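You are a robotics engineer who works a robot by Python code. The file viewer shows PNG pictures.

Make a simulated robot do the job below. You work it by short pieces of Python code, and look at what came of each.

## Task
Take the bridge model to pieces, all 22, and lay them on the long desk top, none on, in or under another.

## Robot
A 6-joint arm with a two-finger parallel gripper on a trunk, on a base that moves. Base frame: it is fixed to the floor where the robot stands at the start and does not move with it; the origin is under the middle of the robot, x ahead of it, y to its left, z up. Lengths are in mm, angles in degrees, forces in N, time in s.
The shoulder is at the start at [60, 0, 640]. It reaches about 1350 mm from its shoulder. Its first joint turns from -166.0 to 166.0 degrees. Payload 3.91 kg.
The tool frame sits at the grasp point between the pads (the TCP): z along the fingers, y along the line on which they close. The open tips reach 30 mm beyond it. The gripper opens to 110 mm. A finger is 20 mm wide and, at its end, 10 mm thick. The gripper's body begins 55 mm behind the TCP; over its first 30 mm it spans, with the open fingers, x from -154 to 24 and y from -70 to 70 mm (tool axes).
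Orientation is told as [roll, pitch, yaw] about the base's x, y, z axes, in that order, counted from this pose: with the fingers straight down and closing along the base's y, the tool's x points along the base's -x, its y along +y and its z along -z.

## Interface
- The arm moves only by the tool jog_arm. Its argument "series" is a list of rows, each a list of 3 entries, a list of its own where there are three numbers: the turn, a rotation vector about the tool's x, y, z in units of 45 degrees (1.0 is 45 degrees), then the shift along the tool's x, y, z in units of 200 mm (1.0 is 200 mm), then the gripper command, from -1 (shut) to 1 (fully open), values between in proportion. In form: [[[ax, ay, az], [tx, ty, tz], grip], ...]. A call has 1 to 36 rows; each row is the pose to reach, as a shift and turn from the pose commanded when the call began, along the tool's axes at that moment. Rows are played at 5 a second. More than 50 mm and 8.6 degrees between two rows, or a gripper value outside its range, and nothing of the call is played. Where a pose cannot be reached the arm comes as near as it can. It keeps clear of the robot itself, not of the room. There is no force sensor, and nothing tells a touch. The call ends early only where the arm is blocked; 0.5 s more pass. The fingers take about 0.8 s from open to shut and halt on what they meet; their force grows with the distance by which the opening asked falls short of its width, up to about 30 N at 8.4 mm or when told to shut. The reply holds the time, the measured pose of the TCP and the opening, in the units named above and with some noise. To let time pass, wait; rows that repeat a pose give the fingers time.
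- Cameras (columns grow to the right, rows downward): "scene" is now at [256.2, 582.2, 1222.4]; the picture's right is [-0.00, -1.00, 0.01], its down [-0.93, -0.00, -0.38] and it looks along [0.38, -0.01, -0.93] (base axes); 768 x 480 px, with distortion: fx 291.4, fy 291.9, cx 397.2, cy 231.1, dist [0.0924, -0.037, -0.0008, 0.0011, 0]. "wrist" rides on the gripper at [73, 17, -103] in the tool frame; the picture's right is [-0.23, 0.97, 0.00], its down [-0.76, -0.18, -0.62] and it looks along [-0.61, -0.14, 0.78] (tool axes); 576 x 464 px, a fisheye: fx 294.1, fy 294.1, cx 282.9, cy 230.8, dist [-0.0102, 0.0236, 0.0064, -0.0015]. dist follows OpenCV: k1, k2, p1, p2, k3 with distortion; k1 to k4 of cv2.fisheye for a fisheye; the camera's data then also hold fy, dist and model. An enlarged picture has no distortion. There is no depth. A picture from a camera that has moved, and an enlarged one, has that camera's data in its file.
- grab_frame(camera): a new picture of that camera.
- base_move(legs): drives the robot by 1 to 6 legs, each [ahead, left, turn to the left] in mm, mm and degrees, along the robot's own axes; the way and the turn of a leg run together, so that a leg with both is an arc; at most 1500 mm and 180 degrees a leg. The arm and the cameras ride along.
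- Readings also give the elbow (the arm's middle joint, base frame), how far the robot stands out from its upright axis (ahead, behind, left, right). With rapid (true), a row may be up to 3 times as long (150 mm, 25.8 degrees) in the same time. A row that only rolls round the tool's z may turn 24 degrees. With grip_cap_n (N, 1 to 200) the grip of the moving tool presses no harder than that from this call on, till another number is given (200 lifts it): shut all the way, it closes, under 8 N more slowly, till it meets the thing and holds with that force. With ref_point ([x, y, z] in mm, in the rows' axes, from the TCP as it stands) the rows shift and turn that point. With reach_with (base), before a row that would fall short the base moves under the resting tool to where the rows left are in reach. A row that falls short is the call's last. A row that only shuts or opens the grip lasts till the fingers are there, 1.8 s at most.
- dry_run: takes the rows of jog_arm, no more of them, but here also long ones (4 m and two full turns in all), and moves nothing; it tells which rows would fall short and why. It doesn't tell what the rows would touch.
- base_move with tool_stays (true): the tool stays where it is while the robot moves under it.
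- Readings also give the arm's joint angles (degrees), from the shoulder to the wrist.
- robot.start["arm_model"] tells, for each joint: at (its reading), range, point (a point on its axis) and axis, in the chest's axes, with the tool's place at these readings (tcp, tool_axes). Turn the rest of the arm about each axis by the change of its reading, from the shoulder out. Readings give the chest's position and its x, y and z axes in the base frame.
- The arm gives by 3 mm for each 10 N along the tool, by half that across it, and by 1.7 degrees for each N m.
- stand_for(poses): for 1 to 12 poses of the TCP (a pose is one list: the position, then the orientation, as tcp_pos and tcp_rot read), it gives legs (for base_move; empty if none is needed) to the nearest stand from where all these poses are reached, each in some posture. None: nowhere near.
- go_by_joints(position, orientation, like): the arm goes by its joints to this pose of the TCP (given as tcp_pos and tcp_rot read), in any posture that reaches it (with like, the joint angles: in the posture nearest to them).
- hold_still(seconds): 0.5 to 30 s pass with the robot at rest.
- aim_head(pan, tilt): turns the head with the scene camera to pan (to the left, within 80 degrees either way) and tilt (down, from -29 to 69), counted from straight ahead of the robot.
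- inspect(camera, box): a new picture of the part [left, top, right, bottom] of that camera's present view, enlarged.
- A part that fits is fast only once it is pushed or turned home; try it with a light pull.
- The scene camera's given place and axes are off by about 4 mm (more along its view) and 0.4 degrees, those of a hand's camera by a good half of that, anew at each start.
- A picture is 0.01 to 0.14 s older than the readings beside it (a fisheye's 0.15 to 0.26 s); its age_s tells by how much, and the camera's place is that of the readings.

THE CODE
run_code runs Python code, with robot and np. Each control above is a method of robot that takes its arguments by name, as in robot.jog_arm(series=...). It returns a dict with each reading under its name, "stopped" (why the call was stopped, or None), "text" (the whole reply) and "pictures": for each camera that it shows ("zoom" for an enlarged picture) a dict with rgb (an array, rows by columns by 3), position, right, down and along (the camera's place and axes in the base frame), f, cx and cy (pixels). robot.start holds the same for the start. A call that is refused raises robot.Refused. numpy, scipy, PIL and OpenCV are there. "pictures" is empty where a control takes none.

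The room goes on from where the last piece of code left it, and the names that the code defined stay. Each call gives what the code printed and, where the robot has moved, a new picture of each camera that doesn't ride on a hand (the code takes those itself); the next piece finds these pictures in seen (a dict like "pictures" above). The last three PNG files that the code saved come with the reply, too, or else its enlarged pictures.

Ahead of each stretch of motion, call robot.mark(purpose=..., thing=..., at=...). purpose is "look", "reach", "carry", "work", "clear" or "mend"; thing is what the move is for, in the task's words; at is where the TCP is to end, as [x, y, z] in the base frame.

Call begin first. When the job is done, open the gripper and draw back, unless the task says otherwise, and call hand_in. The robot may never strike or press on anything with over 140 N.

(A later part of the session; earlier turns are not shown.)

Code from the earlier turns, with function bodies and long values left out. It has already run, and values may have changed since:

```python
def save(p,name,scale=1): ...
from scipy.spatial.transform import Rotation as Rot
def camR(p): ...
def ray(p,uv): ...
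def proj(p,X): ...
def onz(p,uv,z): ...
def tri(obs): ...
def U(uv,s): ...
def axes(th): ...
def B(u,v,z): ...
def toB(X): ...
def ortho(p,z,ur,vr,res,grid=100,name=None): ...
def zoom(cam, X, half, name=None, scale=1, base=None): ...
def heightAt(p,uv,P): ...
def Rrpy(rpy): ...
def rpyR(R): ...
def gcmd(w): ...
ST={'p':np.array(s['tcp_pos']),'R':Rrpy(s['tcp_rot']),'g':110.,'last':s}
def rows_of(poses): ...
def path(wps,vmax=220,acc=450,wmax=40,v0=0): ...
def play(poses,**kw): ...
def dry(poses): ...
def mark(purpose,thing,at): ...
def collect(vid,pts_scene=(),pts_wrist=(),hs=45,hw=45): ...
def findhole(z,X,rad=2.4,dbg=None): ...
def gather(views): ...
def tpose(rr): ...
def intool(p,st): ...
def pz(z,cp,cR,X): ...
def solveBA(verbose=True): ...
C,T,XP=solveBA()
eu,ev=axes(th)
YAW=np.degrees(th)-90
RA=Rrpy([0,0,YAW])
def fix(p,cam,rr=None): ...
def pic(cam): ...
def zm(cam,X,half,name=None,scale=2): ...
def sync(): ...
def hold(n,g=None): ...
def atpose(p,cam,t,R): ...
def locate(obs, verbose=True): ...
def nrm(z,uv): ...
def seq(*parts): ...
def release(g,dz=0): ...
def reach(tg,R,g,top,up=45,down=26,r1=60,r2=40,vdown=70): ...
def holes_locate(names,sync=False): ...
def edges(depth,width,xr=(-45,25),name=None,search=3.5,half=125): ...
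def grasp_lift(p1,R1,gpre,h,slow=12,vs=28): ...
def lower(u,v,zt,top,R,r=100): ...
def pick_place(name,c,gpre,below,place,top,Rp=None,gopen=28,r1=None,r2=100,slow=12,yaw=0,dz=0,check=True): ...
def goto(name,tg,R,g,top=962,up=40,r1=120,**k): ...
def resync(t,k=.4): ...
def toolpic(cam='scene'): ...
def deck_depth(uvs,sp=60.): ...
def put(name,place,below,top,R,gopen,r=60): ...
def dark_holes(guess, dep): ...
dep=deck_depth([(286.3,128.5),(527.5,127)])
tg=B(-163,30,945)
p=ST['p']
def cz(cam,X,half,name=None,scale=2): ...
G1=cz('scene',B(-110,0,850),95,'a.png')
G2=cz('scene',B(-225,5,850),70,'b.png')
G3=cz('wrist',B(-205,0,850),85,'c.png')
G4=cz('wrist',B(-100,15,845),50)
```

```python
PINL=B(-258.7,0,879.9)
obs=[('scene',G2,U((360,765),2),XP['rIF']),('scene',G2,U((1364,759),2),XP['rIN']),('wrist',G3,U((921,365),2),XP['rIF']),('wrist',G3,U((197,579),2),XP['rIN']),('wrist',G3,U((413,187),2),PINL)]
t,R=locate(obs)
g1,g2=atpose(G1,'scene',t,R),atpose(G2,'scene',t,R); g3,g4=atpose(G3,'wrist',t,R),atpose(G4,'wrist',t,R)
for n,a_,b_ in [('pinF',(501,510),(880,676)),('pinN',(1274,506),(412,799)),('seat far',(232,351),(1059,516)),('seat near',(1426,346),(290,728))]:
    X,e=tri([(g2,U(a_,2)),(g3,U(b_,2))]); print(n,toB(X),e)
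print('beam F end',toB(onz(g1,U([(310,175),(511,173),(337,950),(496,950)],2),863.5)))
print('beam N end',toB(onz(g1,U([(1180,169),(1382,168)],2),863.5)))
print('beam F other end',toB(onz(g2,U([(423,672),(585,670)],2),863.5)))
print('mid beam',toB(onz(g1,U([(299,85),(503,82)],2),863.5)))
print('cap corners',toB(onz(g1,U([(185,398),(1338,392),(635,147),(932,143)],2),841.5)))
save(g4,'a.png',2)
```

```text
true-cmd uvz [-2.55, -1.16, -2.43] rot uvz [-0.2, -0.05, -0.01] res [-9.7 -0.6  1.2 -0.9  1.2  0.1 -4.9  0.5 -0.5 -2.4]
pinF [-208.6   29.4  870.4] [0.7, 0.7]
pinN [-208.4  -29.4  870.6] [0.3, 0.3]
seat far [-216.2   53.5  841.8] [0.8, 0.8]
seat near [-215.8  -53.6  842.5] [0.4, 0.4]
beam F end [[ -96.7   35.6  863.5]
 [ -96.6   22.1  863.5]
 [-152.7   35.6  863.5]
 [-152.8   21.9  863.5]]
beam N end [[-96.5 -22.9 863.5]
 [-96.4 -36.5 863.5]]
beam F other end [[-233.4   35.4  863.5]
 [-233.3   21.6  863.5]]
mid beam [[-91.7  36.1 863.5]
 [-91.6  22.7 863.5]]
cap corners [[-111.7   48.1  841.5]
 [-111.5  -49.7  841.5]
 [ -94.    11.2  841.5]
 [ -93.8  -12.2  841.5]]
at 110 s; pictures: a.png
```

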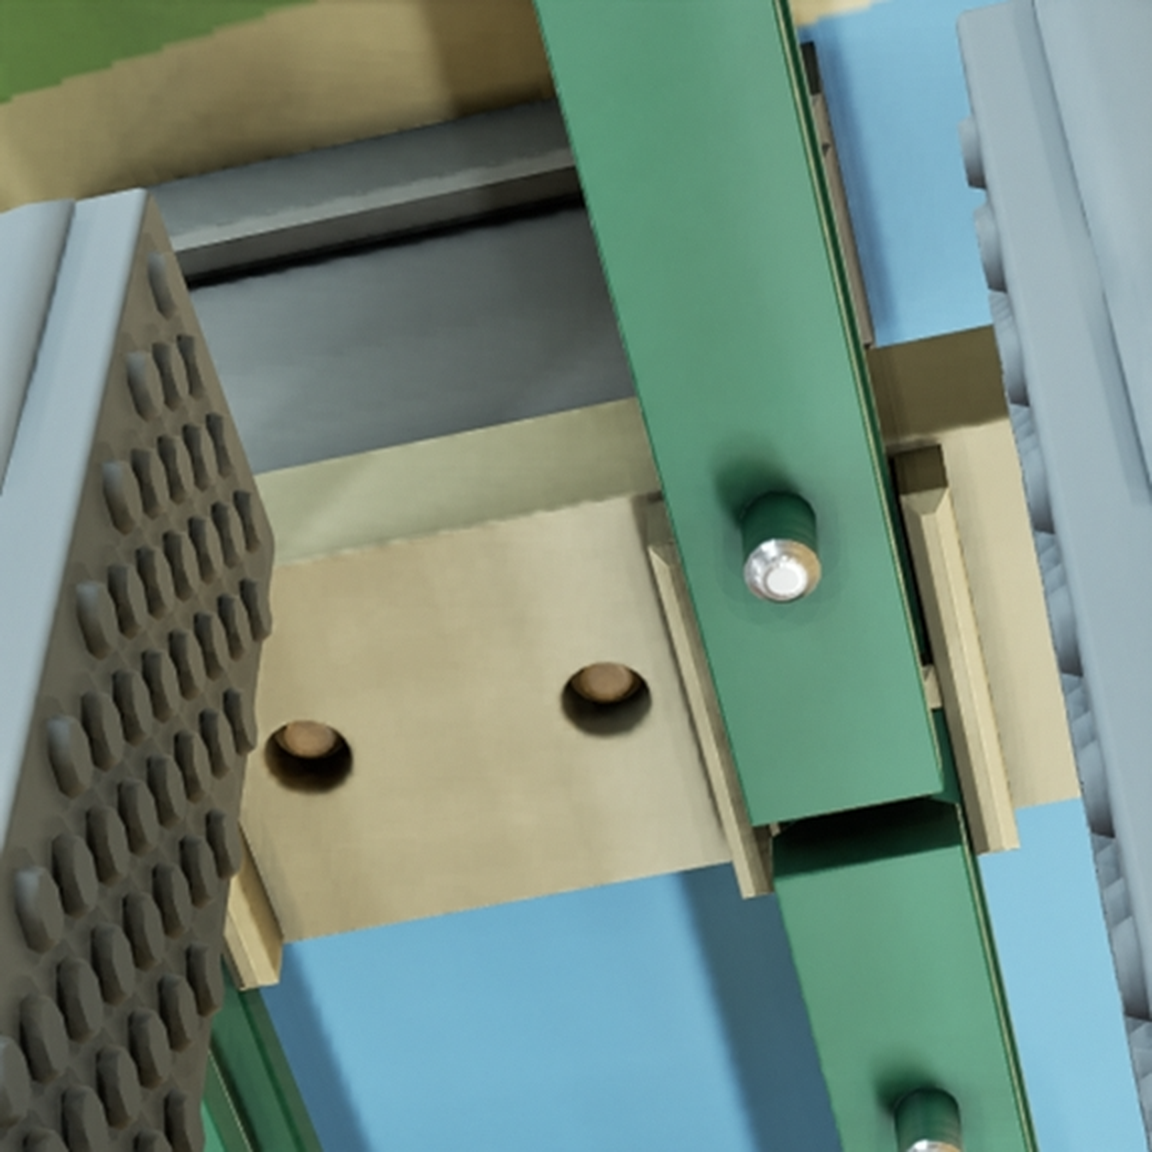

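```python
obs=[('scene',G2,U((360,765),2),XP['rIF']),('scene',G2,U((1364,759),2),XP['rIN'])]
t,R=locate(obs)
g1,g2=atpose(G1,'scene',t,R),atpose(G2,'scene',t,R)
print('abutment top corners',toB(onz(g2,U([(206,741),(1518,736)],2),871)))
for zz in (840,841.5,843): print('seat back',zz,toB(onz(g2,U([(244,499),(1388,493),(232,351),(1426,346)],2),zz)).tolist().__repr__()[:0],toB(onz(g2,U([(244,499),(1388,493),(232,351),(1426,346)],2),zz)).round(1).tolist())
print('beam F',toB(onz(g1,U([(310,175),(511,173),(337,950),(496,950)],2),863.5)).round(1).tolist())
print('beam N end',toB(onz(g1,U([(1180,169),(1382,168)],2),863.5)).round(1).tolist())
print('beam F other end',toB(onz(g2,U([(423,672),(585,670)],2),863.5)).round(1).tolist())
print('cap corners',toB(onz(g1,U([(185,398),(1338,392),(635,147),(932,143)],2),841.5)).round(1).tolist())
for zz in (841.5,843,845): print('beam N bottom flange',zz,toB(onz(g1,U([(1084,180),(932,950)],2),zz)).round(1).tolist())
c,a=edges(t[2]-863.5,14,xr=(-50,20),name='a.png')
```

```text
true-cmd uvz [0.57, -0.04, 0.01] rot uvz [-0.09, -0.02, -0.06] res [-0.  -0.1  0.   0.1]
abutment top corners [[-232.9   54.6  871. ]
 [-233.1  -54.6  871. ]]
seat back 840  [[-234.8, 54.9, 840.0], [-234.8, -55.8, 840.0], [-216.6, 54.8, 840.0], [-216.7, -55.4, 840.0]]
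seat back 841.5  [[-233.4, 54.7, 841.5], [-233.4, -55.0, 841.5], [-215.4, 54.5, 841.5], [-215.5, -54.5, 841.5]]
seat back 843  [[-232.0, 54.4, 843.0], [-232.0, -54.1, 843.0], [-214.2, 54.3, 843.0], [-214.3, -53.7, 843.0]]
beam F [[-93.5, 37.0, 863.5], [-93.4, 23.2, 863.5], [-150.7, 37.0, 863.5], [-150.7, 23.0, 863.5]]
beam N end [[-93.4, -22.7, 863.5], [-93.3, -36.5, 863.5]]
beam F other end [[-233.0, 36.8, 863.5], [-232.9, 22.8, 863.5]]
cap corners [[-108.8, 49.7, 841.5], [-108.7, -49.6, 841.5], [-90.9, 12.2, 841.5], [-90.7, -11.6, 841.5]]
beam N bottom flange 841.5 [[-93.2, -24.3, 841.5], [-160.3, -23.2, 841.5]]
beam N bottom flange 843 [[-93.3, -23.8, 843.0], [-159.6, -22.7, 843.0]]
beam N bottom flange 845 [[-93.3, -23.0, 845.0], [-158.8, -22.0, 845.0]]
bar: y 0.30 yaw -0.30 width 13.7 score 14.8
at 110 s; pictures: a.png
```

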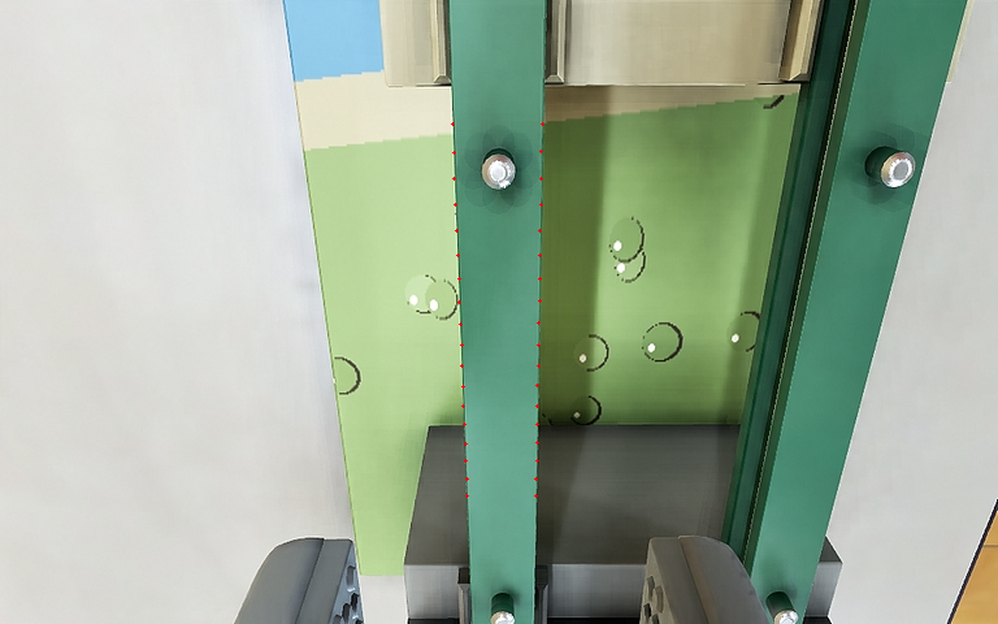

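```python
ZG=874.2
tg=B(-163,30,ZG)
mark('reach','far beam of the left span',tg)
r=play(path([dict(p=tg+[0,0,10],g=30),dict(p=tg,v=70)]))
c,a=edges(ZG-863.5,14,xr=(-35,25),search=6,name='a.png')
```

```text
t 111.1 rows 4 at [-164.5   30.   875.8] err [-1.5 -0.   1.6] rot err [0.18, 0.08, 0.07] grip 30.3 stopped None
bar: y -1.15 yaw -0.20 width 13.4 score 11.4
at 111 s; pictures: scene, a.png
```

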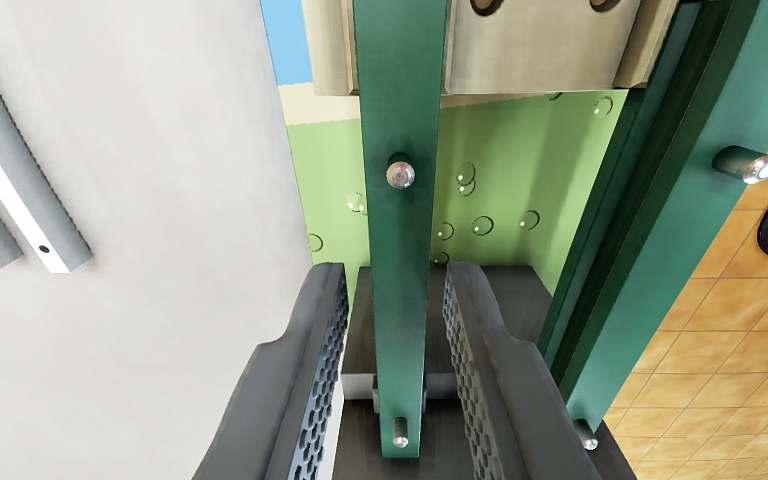

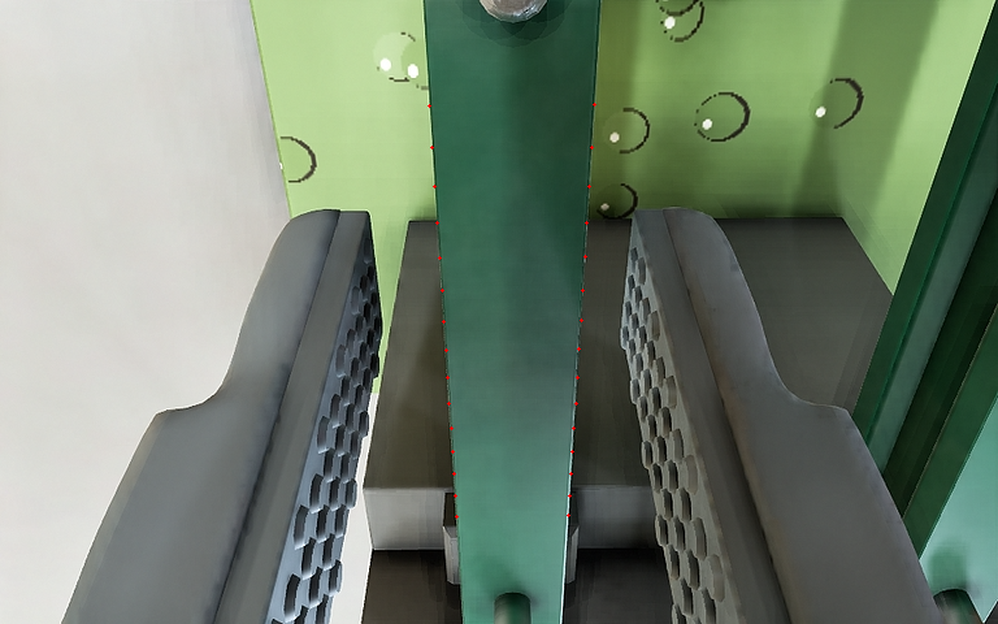

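```python
P=onz(toolpic(),[(400.5,175),(400.5,442)],5.); cz_=C['sB'][0][2]; print('pin-top depth',cz_+(5-cz_)*92/abs(P[0,0]-P[1,0]),P)
p1=ST['p']+c*ev+[0,0,-1.3]
mark('work','far beam of the left span: lift it out',p1+[0,0,45])
r=play(grasp_lift(p1,RA,20,45,slow=10))
c,a=edges(11,14,xr=(-38,-14),search=2)
save(pic('wrist'),'w.png',2)
```

```text
pin-top depth 7.180010274202566 [[-47.1  -1.1   5. ]
 [ 40.9  -1.3   5. ]]
t 113.5 rows 7 at [-164.2   30.1  920.2] err [-1.2  1.2  2.3] rot err [0.09, 0.04, 0.07] grip 13.3 stopped None
bar: y -0.15 yaw -0.30 width 13.8 score 8.5
at 114 s; pictures: scene, w.png
```

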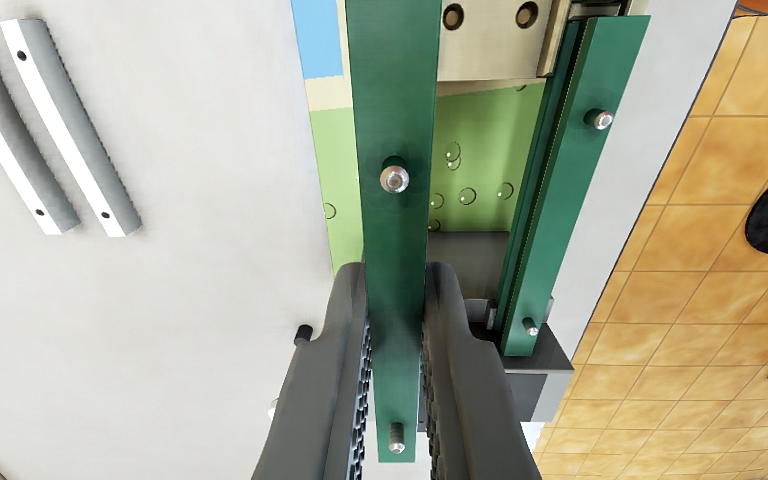

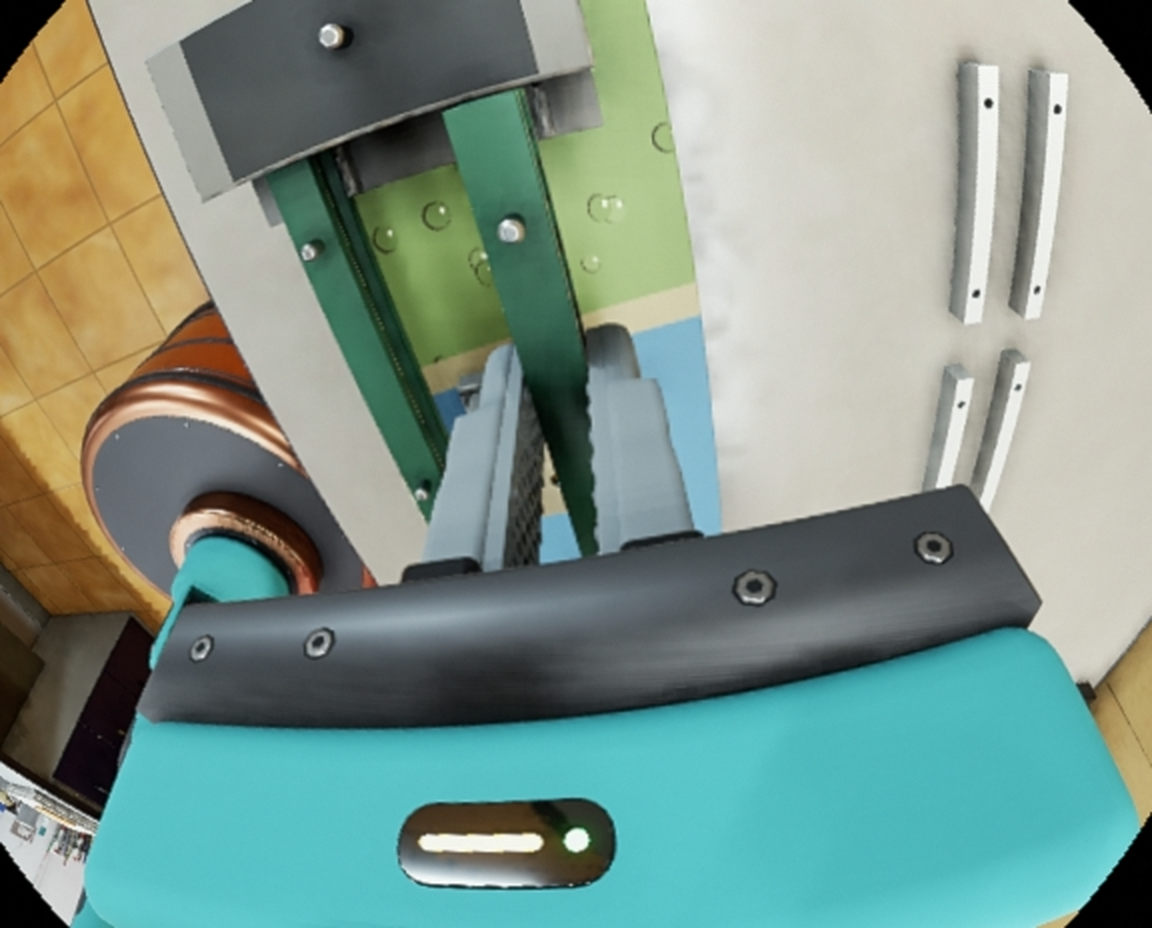

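```python
put('far beam of the left span',(-150,195),33.5,ST['p'][2],RA,28,r=70)
def goto_beam(name,u,v,dv=0):
    goto(name,B(u,v+dv,ZG-0.5),RA,33,top=940,up=45,r1=100,down=34)
    return edges(ZG-863.5,13.6,xr=(-35,25),search=6,name='a.png')
c,a=goto_beam('near beam of the left span',-163,-30,1.5)
```

```text
t 115.9 rows 10 at [-151.1  196.3  785.9] err [-1.1  1.3  4. ] rot err [0.09, 0.04, 0.07] grip 13.3 stopped None
t 116.5 rows 1 at [-151.6  195.9  785.8] err [-1.6  0.9  3.9] rot err [0.07, -0.41, 0.07] grip 28.2 stopped None
t 119.3 rows 12 at [-161.3  -28.6  875.1] err [ 1.7 -0.1  1.4] rot err [-0.01, -0.22, -0.03] grip 32.4 stopped None
bar: y -3.35 yaw -0.30 width 13.6 score 11.2
at 119 s; pictures: scene, rel.png, a.png
```

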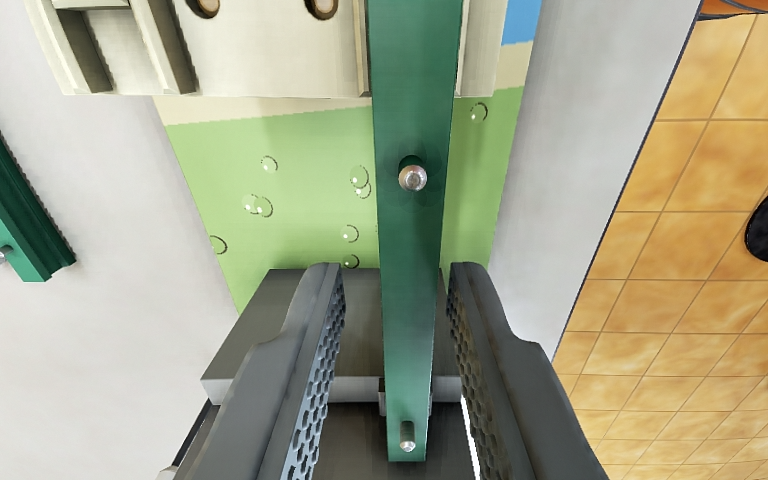

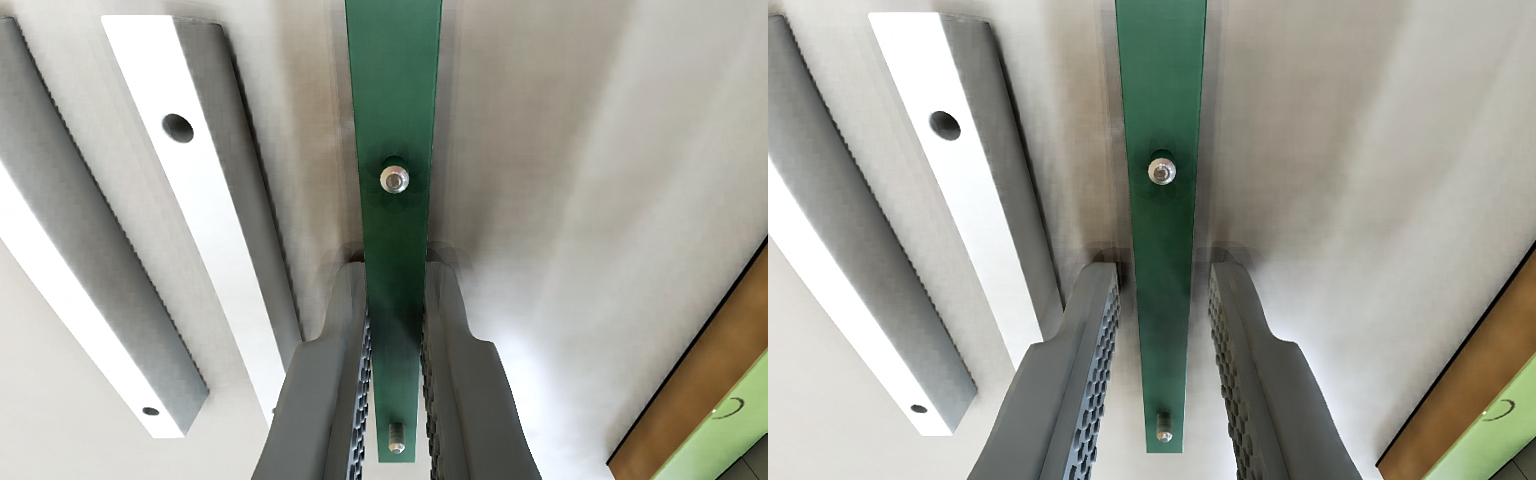

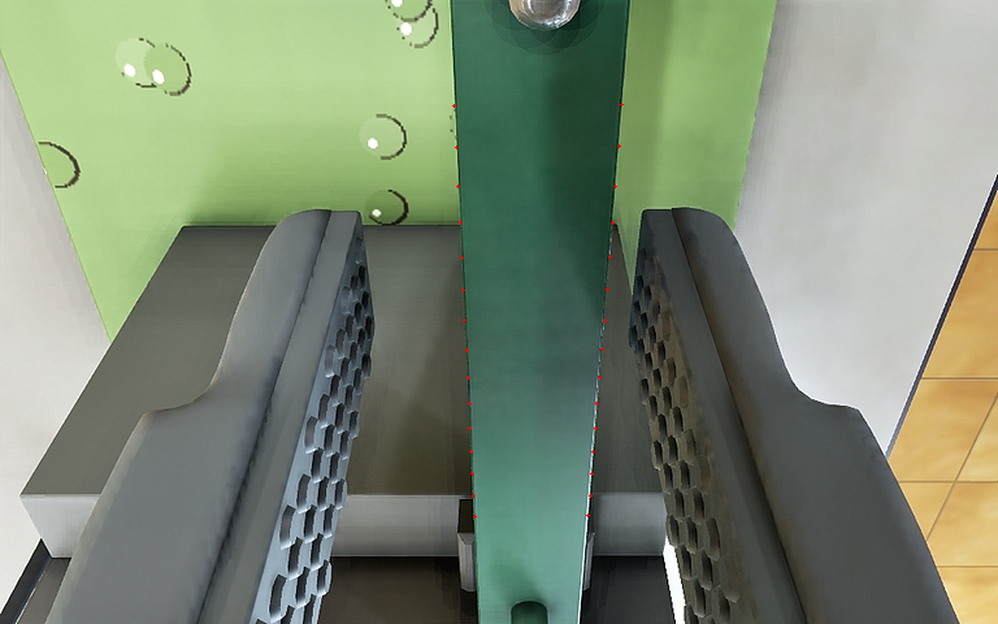

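```python
ST['p']=ST['p']+1.2*ev+[0,0,1.4]
pick_place('near beam of the left span',c,20,33.6,(-150,150),935,r1=24,r2=60,slow=10,dz=-0.8)
c,a=goto_beam('far beam of the middle span',0,30)
```

```text
t 123.7 rows 16 at [-151.1  147.   782.4] err [-1.1 -3.   1.2] rot err [0.09, 0.04, -0.13] grip 13.1 stopped None
t 124.3 rows 1 at [-151.6  147.   782.5] err [-1.6 -3.   1.3] rot err [0.3, -0.2, -0.13] grip 28.7 stopped None
t 127.0 rows 11 at [ -0.9  28.3 872.4] err [-0.9 -1.7 -1.3] rot err [0.45, -0.03, -0.13] grip 33.4 stopped None
bar: y 1.30 yaw -0.10 width 14.2 score 19.5
at 127 s; pictures: scene, rel.png, a.png
```

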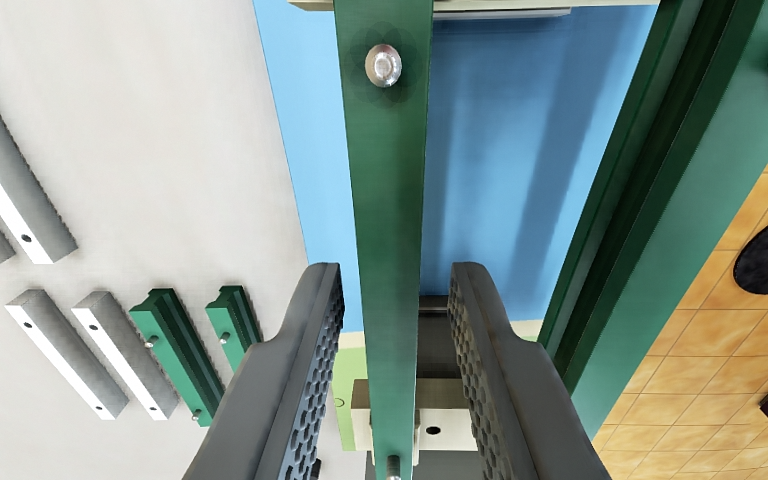

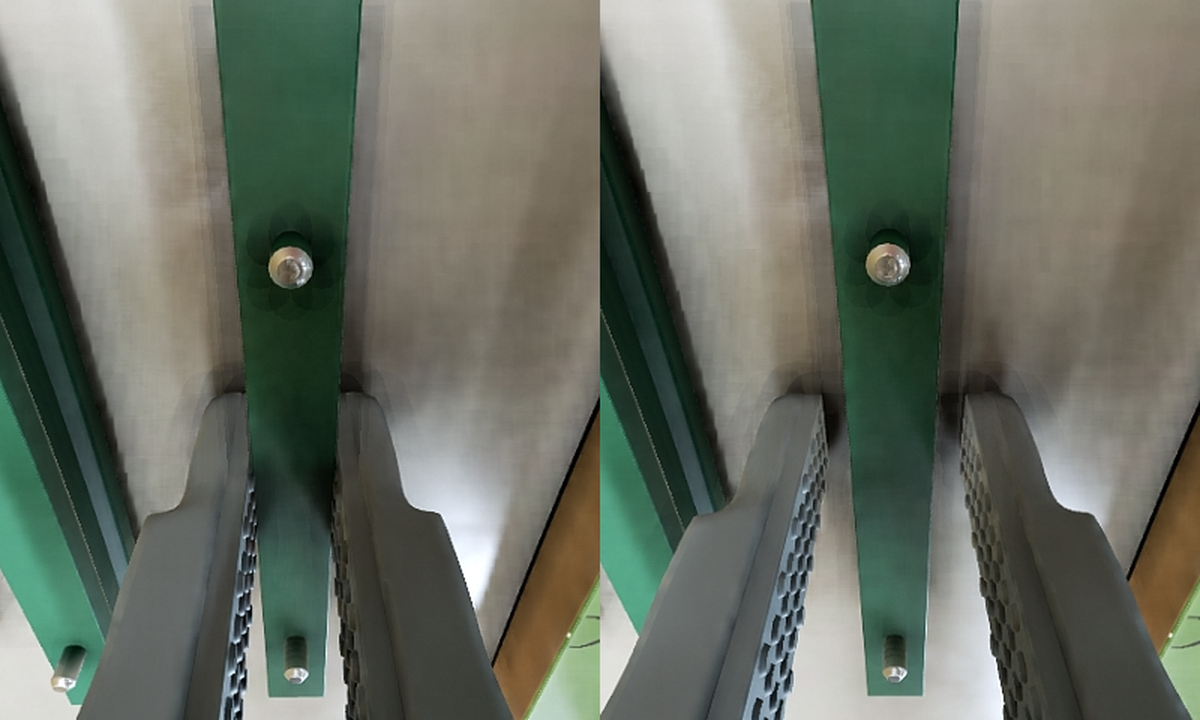

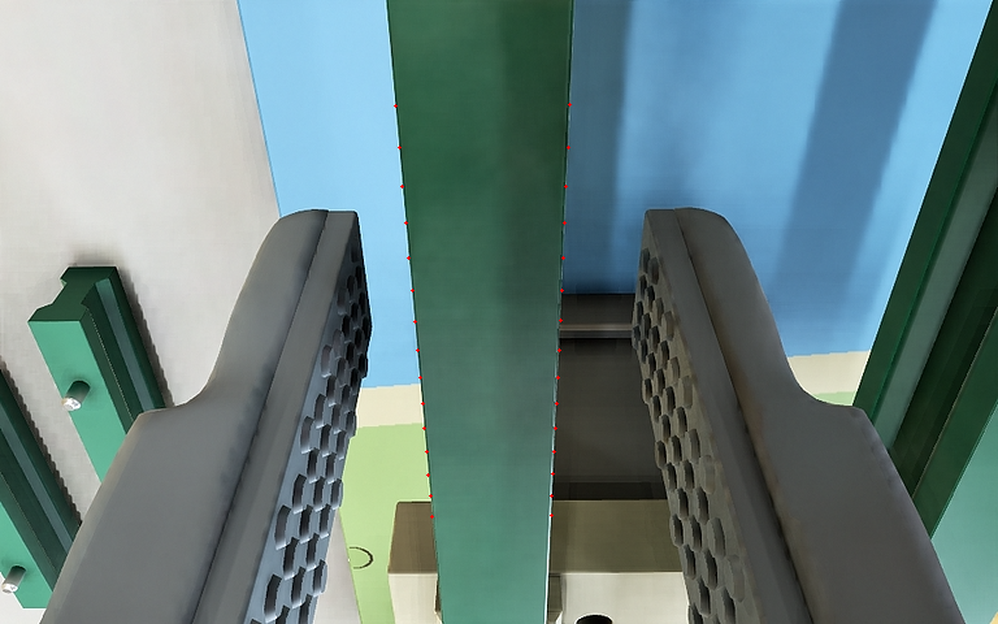

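```python
def beam(name,c,w,place):
    dep=53.2*13.75/w-42.5; dz=float(np.clip(11-dep,-2,2)); print('depth %.1f dz %.1f'%(dep,dz))
    assert abs(c)<5 and 7<dep<15
    pick_place(name,c,20,dep+22,place,935,r1=24,r2=60,slow=10,dz=dz)
ST['p']=ST['p']-[0,0,.4]
beam('far beam of the middle span',c,14.2,(40,195))
c,a=goto_beam('near beam of the middle span',0,-30)
```

```text
depth 9.0 dz 2.0
t 131.0 rows 15 at [ 40.7 191.2 784.3] err [ 0.7 -3.8  2.9] rot err [0.17, -0.14, -0.03] grip 13.1 stopped None
t 131.6 rows 1 at [ 40.9 192.  782.4] err [ 0.9 -3.   1. ] rot err [0.17, -0.14, -0.03] grip 28.3 stopped None
t 134.5 rows 12 at [ -1.2 -33.1 874.9] err [-1.2 -3.1  1.2] rot err [0.08, -0.18, -0.03] grip 32.6 stopped None
bar: y 2.25 yaw -0.10 width 13.5 score 14.7
at 135 s; pictures: scene, rel.png, a.png
```

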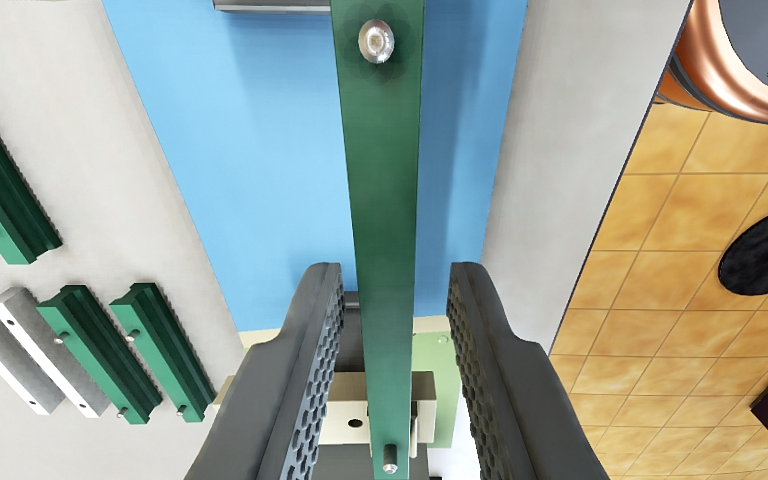

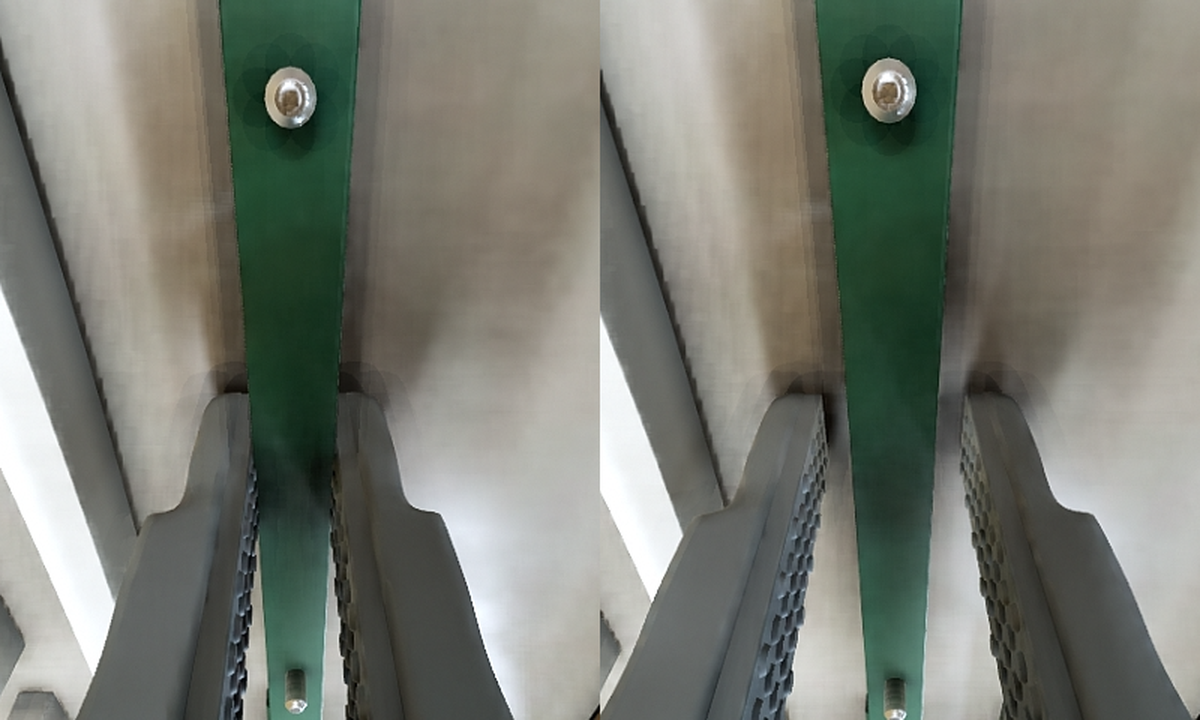

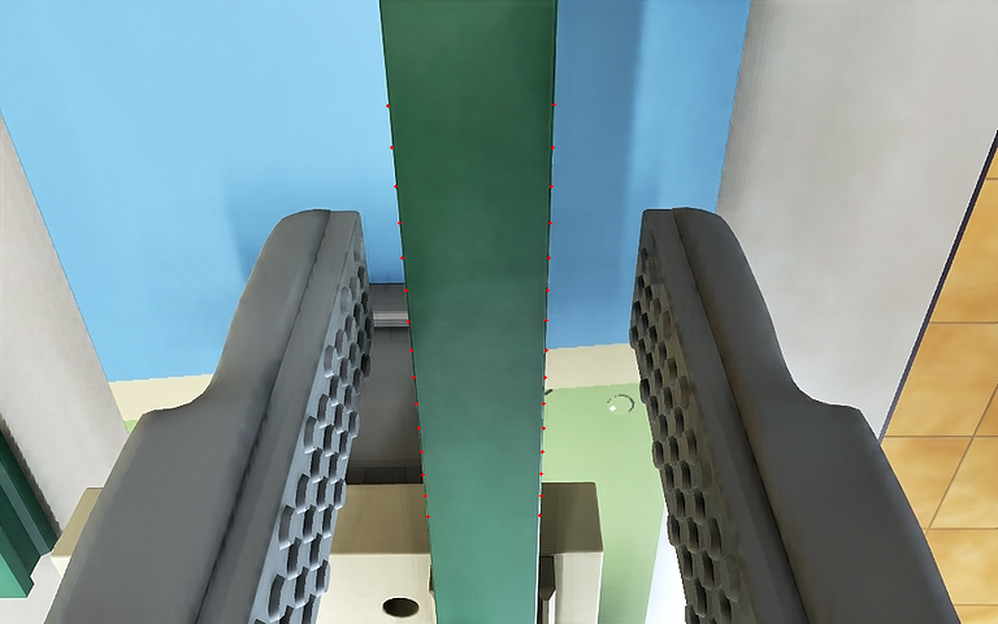

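```python
CAPZ=cz('scene',B(-75,0,815),95,'cap.png'); CAPP=(ST['p'].copy(),ST['R'].copy())
ST['p']=ST['p']-1.0*ev
beam('near beam of the middle span',c,13.5,(40,150))
c,a=goto_beam('far beam of the right span',163,30)
```

```text
depth 11.7 dz -0.7
t 138.8 rows 16 at [ 40.4 147.9 784. ] err [ 0.4 -2.1  2.6] rot err [0.24, 0.21, -0.13] grip 13.3 stopped None
t 139.6 rows 1 at [ 39.2 149.1 781.2] err [-0.8 -0.9 -0.2] rot err [0.43, -0.25, -0.13] grip 28.0 stopped None
t 142.3 rows 11 at [161.7  29.2 875. ] err [-1.3 -0.8  1.3] rot err [0.28, 0.12, -0.13] grip 33.2 stopped None
bar: y 0.15 yaw -0.20 width 13.7 score 17.2
at 142 s; pictures: scene, cap.png, rel.png, a.png
```

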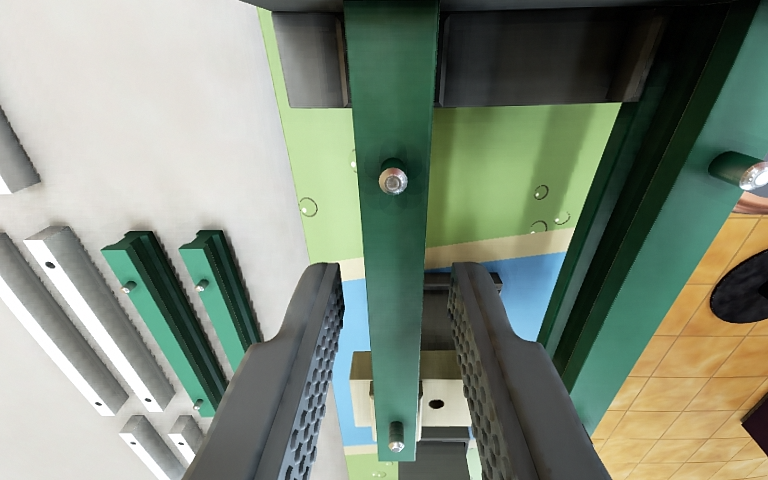

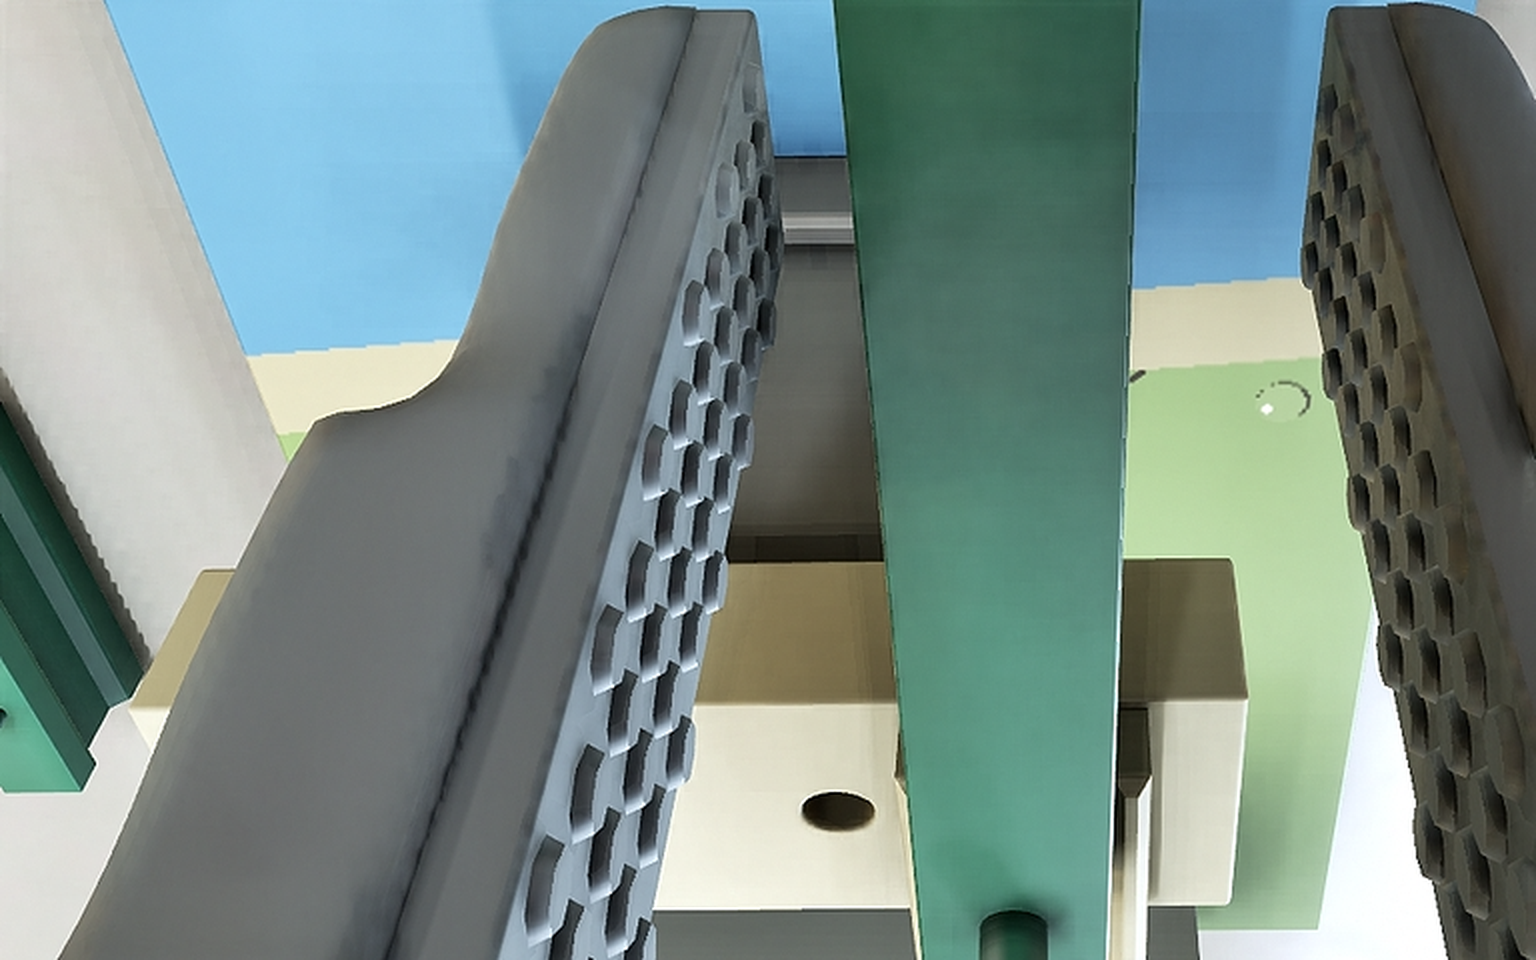

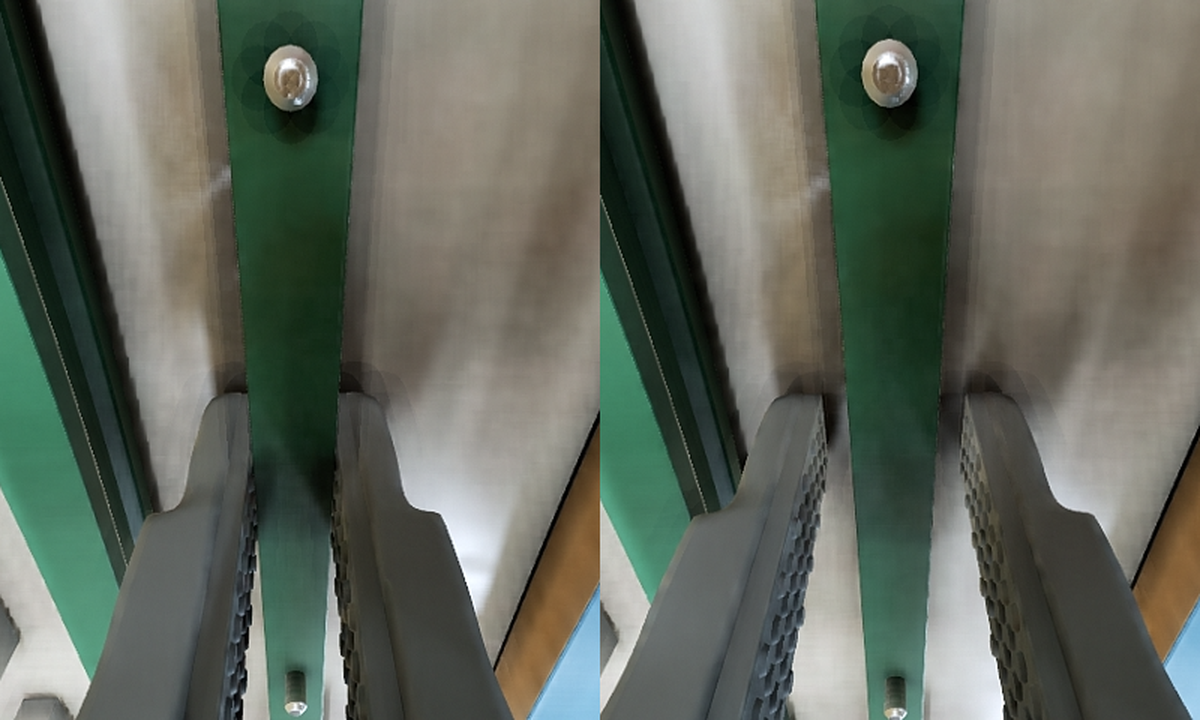

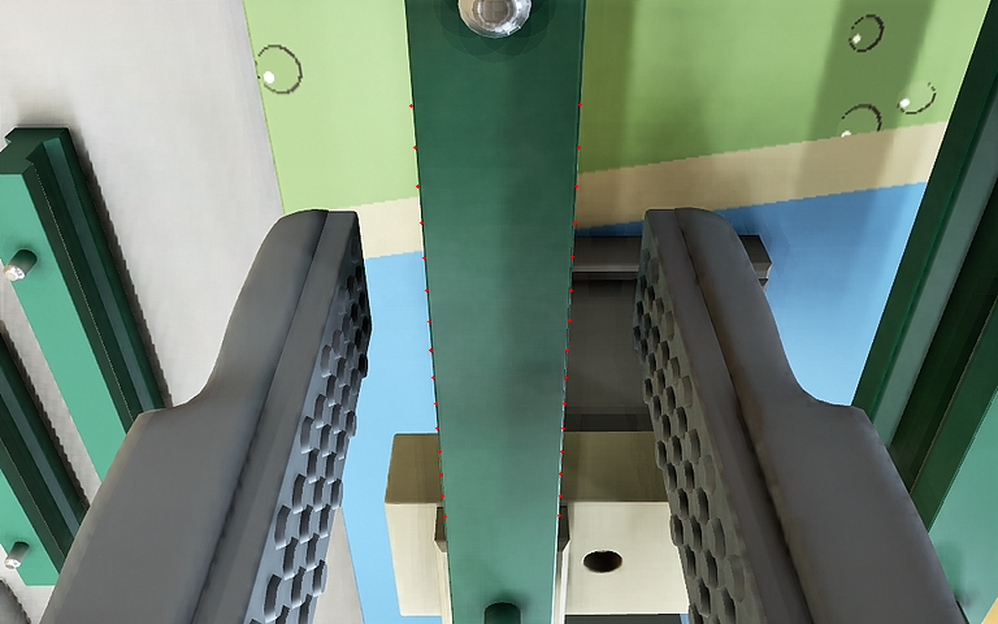

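```python
def onu(p,uv,u):
    d=ray(p,uv); o=toB(p['position']); dd=np.stack([d@eu,d@ev,d[:,2]],1)
    return o+dd*((u-o[0])/dd[:,0])[:,None]
P=toB(onz(CAPZ,U([(131,708),(1248,699),(1230,904),(838,811)],2),841.5)); print(P)
print('cap side',onu(CAPZ,U([(201,570),(1231,559)],2),P[:2,0].mean()))
Q=toB(onz(CAPZ,U([(810,156)],2),767)); print('socket foot',Q,'socket top',onu(CAPZ,U([(810,212)],2),Q[0,0]))
beam('far beam of the right span',c,13.7,(230,195))
c,a=goto_beam('near beam of the right span',163,-30)
```

```text
[[ -66.9   49.4  841.5]
 [ -66.2  -47.5  841.5]
 [-101.6  -48.   841.5]
 [ -84.1  -10.7  841.5]]
cap side [[-66.5  49.3 828.8]
 [-66.5 -47.5 828. ]]
socket foot [[-71.5   0.8 767. ]] socket top [[-71.5  -0.5 777.2]]
depth 10.9 dz 0.1
t 146.6 rows 16 at [230.5 193.4 782.9] err [ 0.5 -1.6  1.5] rot err [0.09, 0.04, 0.07] grip 13.2 stopped None
t 147.1 rows 1 at [230.3 193.2 781.9] err [ 0.3 -1.8  0.5] rot err [0.05, 0.13, 0.07] grip 28.2 stopped None
t 150.1 rows 12 at [161.5 -32.8 872.9] err [-1.5 -2.8 -0.8] rot err [0.0, 0.0, -0.03] grip 33.0 stopped None
bar: y 1.45 yaw -0.60 width 14.2 score 15.6
at 150 s; pictures: scene, rel.png, a.png
```

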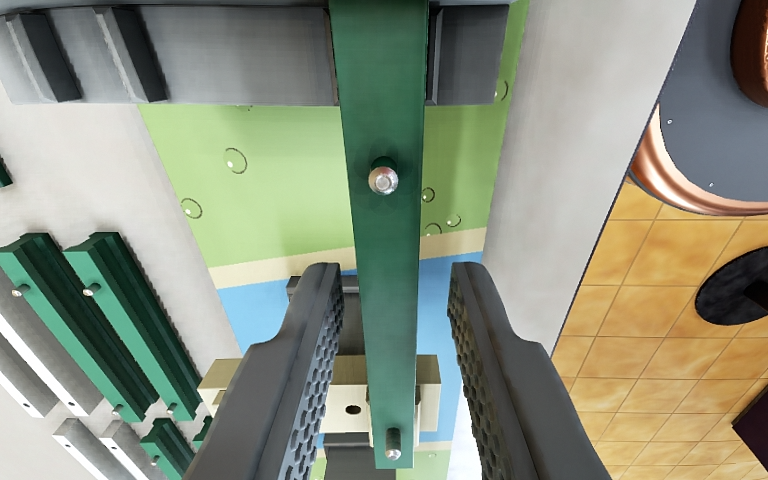

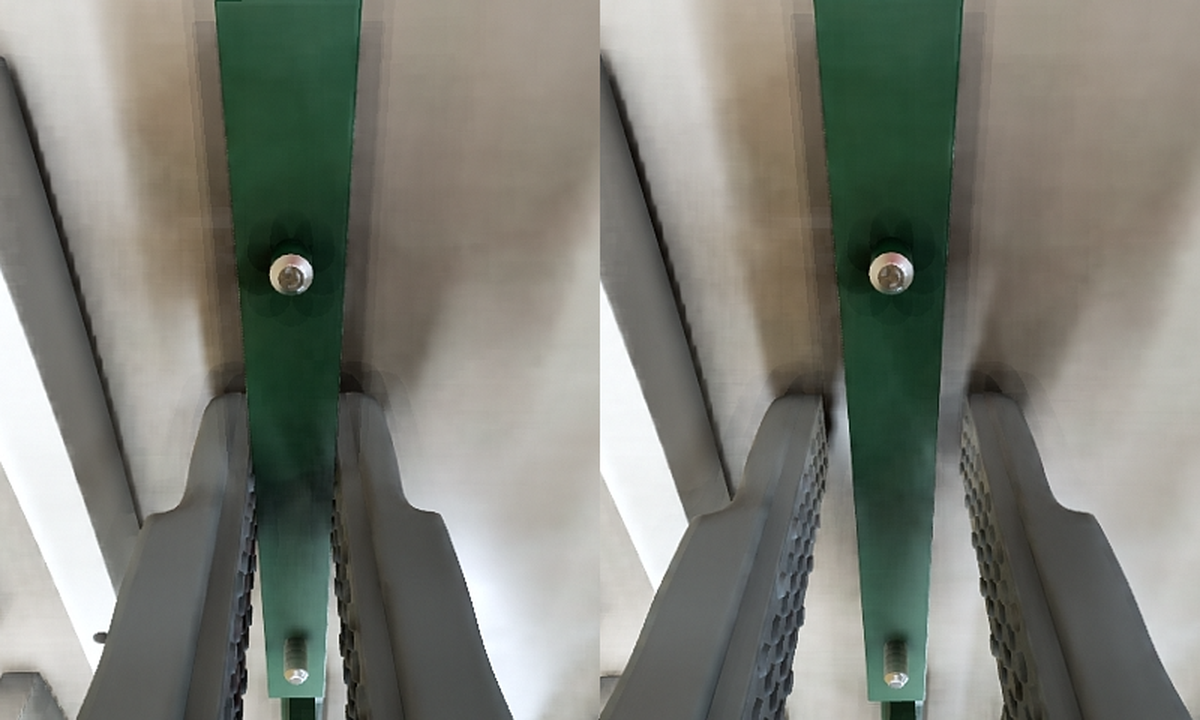

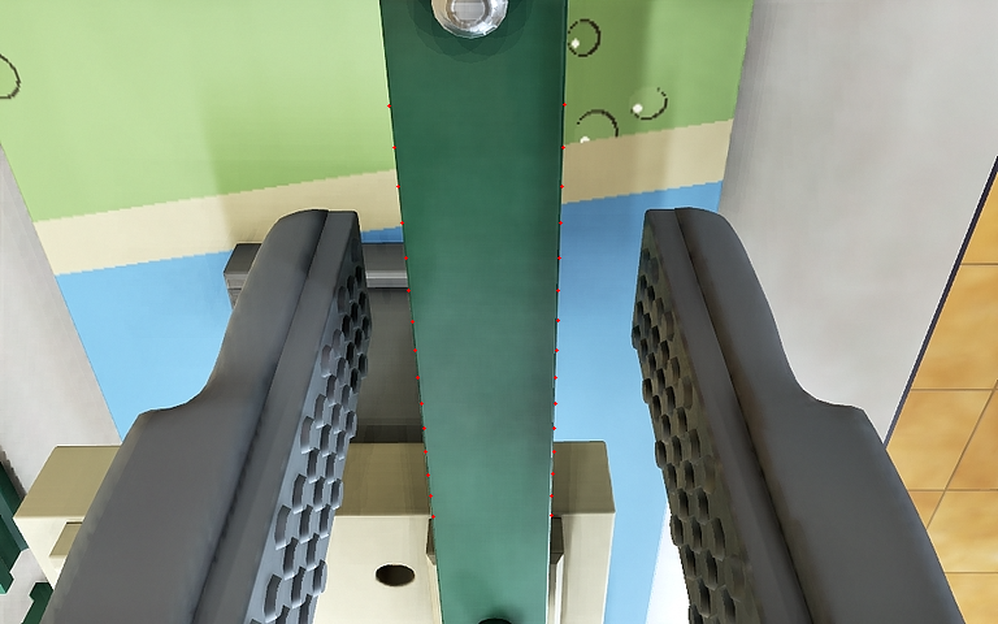

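```python
dep=53.2*13.75/14.2-42.5
pick_place('near beam of the right span',c,20,dep+22,(230,150),935,r1=24,r2=60,slow=10,dz=1.8,yaw=0.4)
RB=Rrpy([0,0,YAW+90])
tg=B(91,0,861)
mark('reach','right pier cap',tg)
p=ST['p']
pp=path([dict(p=[p[0],p[1],835],r=0),dict(p=[p[0],p[1],935],R=Rrpy([0,0,YAW+12]),r=70),dict(p=B(91,0,935),R=Rrpy([0,0,YAW+82]),g=60,r=35),dict(p=B(91,0,895),R=RB),dict(p=tg+[0,0,10]),dict(p=tg,v=70)],wmax=50)
steps=[np.degrees(Rot.from_matrix(a_[1].T@b_[1]).magnitude()) for a_,b_ in zip(pp[:-1],pp[1:])]; print(len(pp),max(steps))
for q in pp: print(toB(q[0]),round(rpyR(q[1])[2]-YAW,1),round(q[2]))
```

```text
t 154.3 rows 16 at [230.7 146.4 783.3] err [ 0.7 -3.6  2.1] rot err [0.18, 0.08, 0.07] grip 13.0 stopped None
t 154.9 rows 1 at [230.8 147.7 780.1] err [ 0.8 -2.3 -1.1] rot err [0.14, 0.17, -0.33] grip 28.5 stopped None
16 10.16637835497239
[230.  150.  792.4] 0.0 28
[230.  150.  821.1] 0.0 28
[230.  150.  863.5] 3.4 28
[226.7 146.4 904.3] 8.9 28
[215.6 134.4 925.2] 15.9 30
[201.1 118.8 933.5] 26.1 34
[185.4 101.9 935. ] 34.4 38
[169.7  85.  935. ] 42.3 42
[154.  68. 935.] 50.2 45
[138.4  51.1 935. ] 58.2 49
[122.7  34.2 935. ] 66.1 53
[107.   17.2 935. ] 74.0 56
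[ 93.3   2.4 925.5] 83.2 60
[ 91.   -0.  893.2] 90.0 60
[ 91.   -0.  870.6] 90.0 60
[ 91.  -0. 861.] 90.0 60
at 155 s; pictures: scene, rel.png
```

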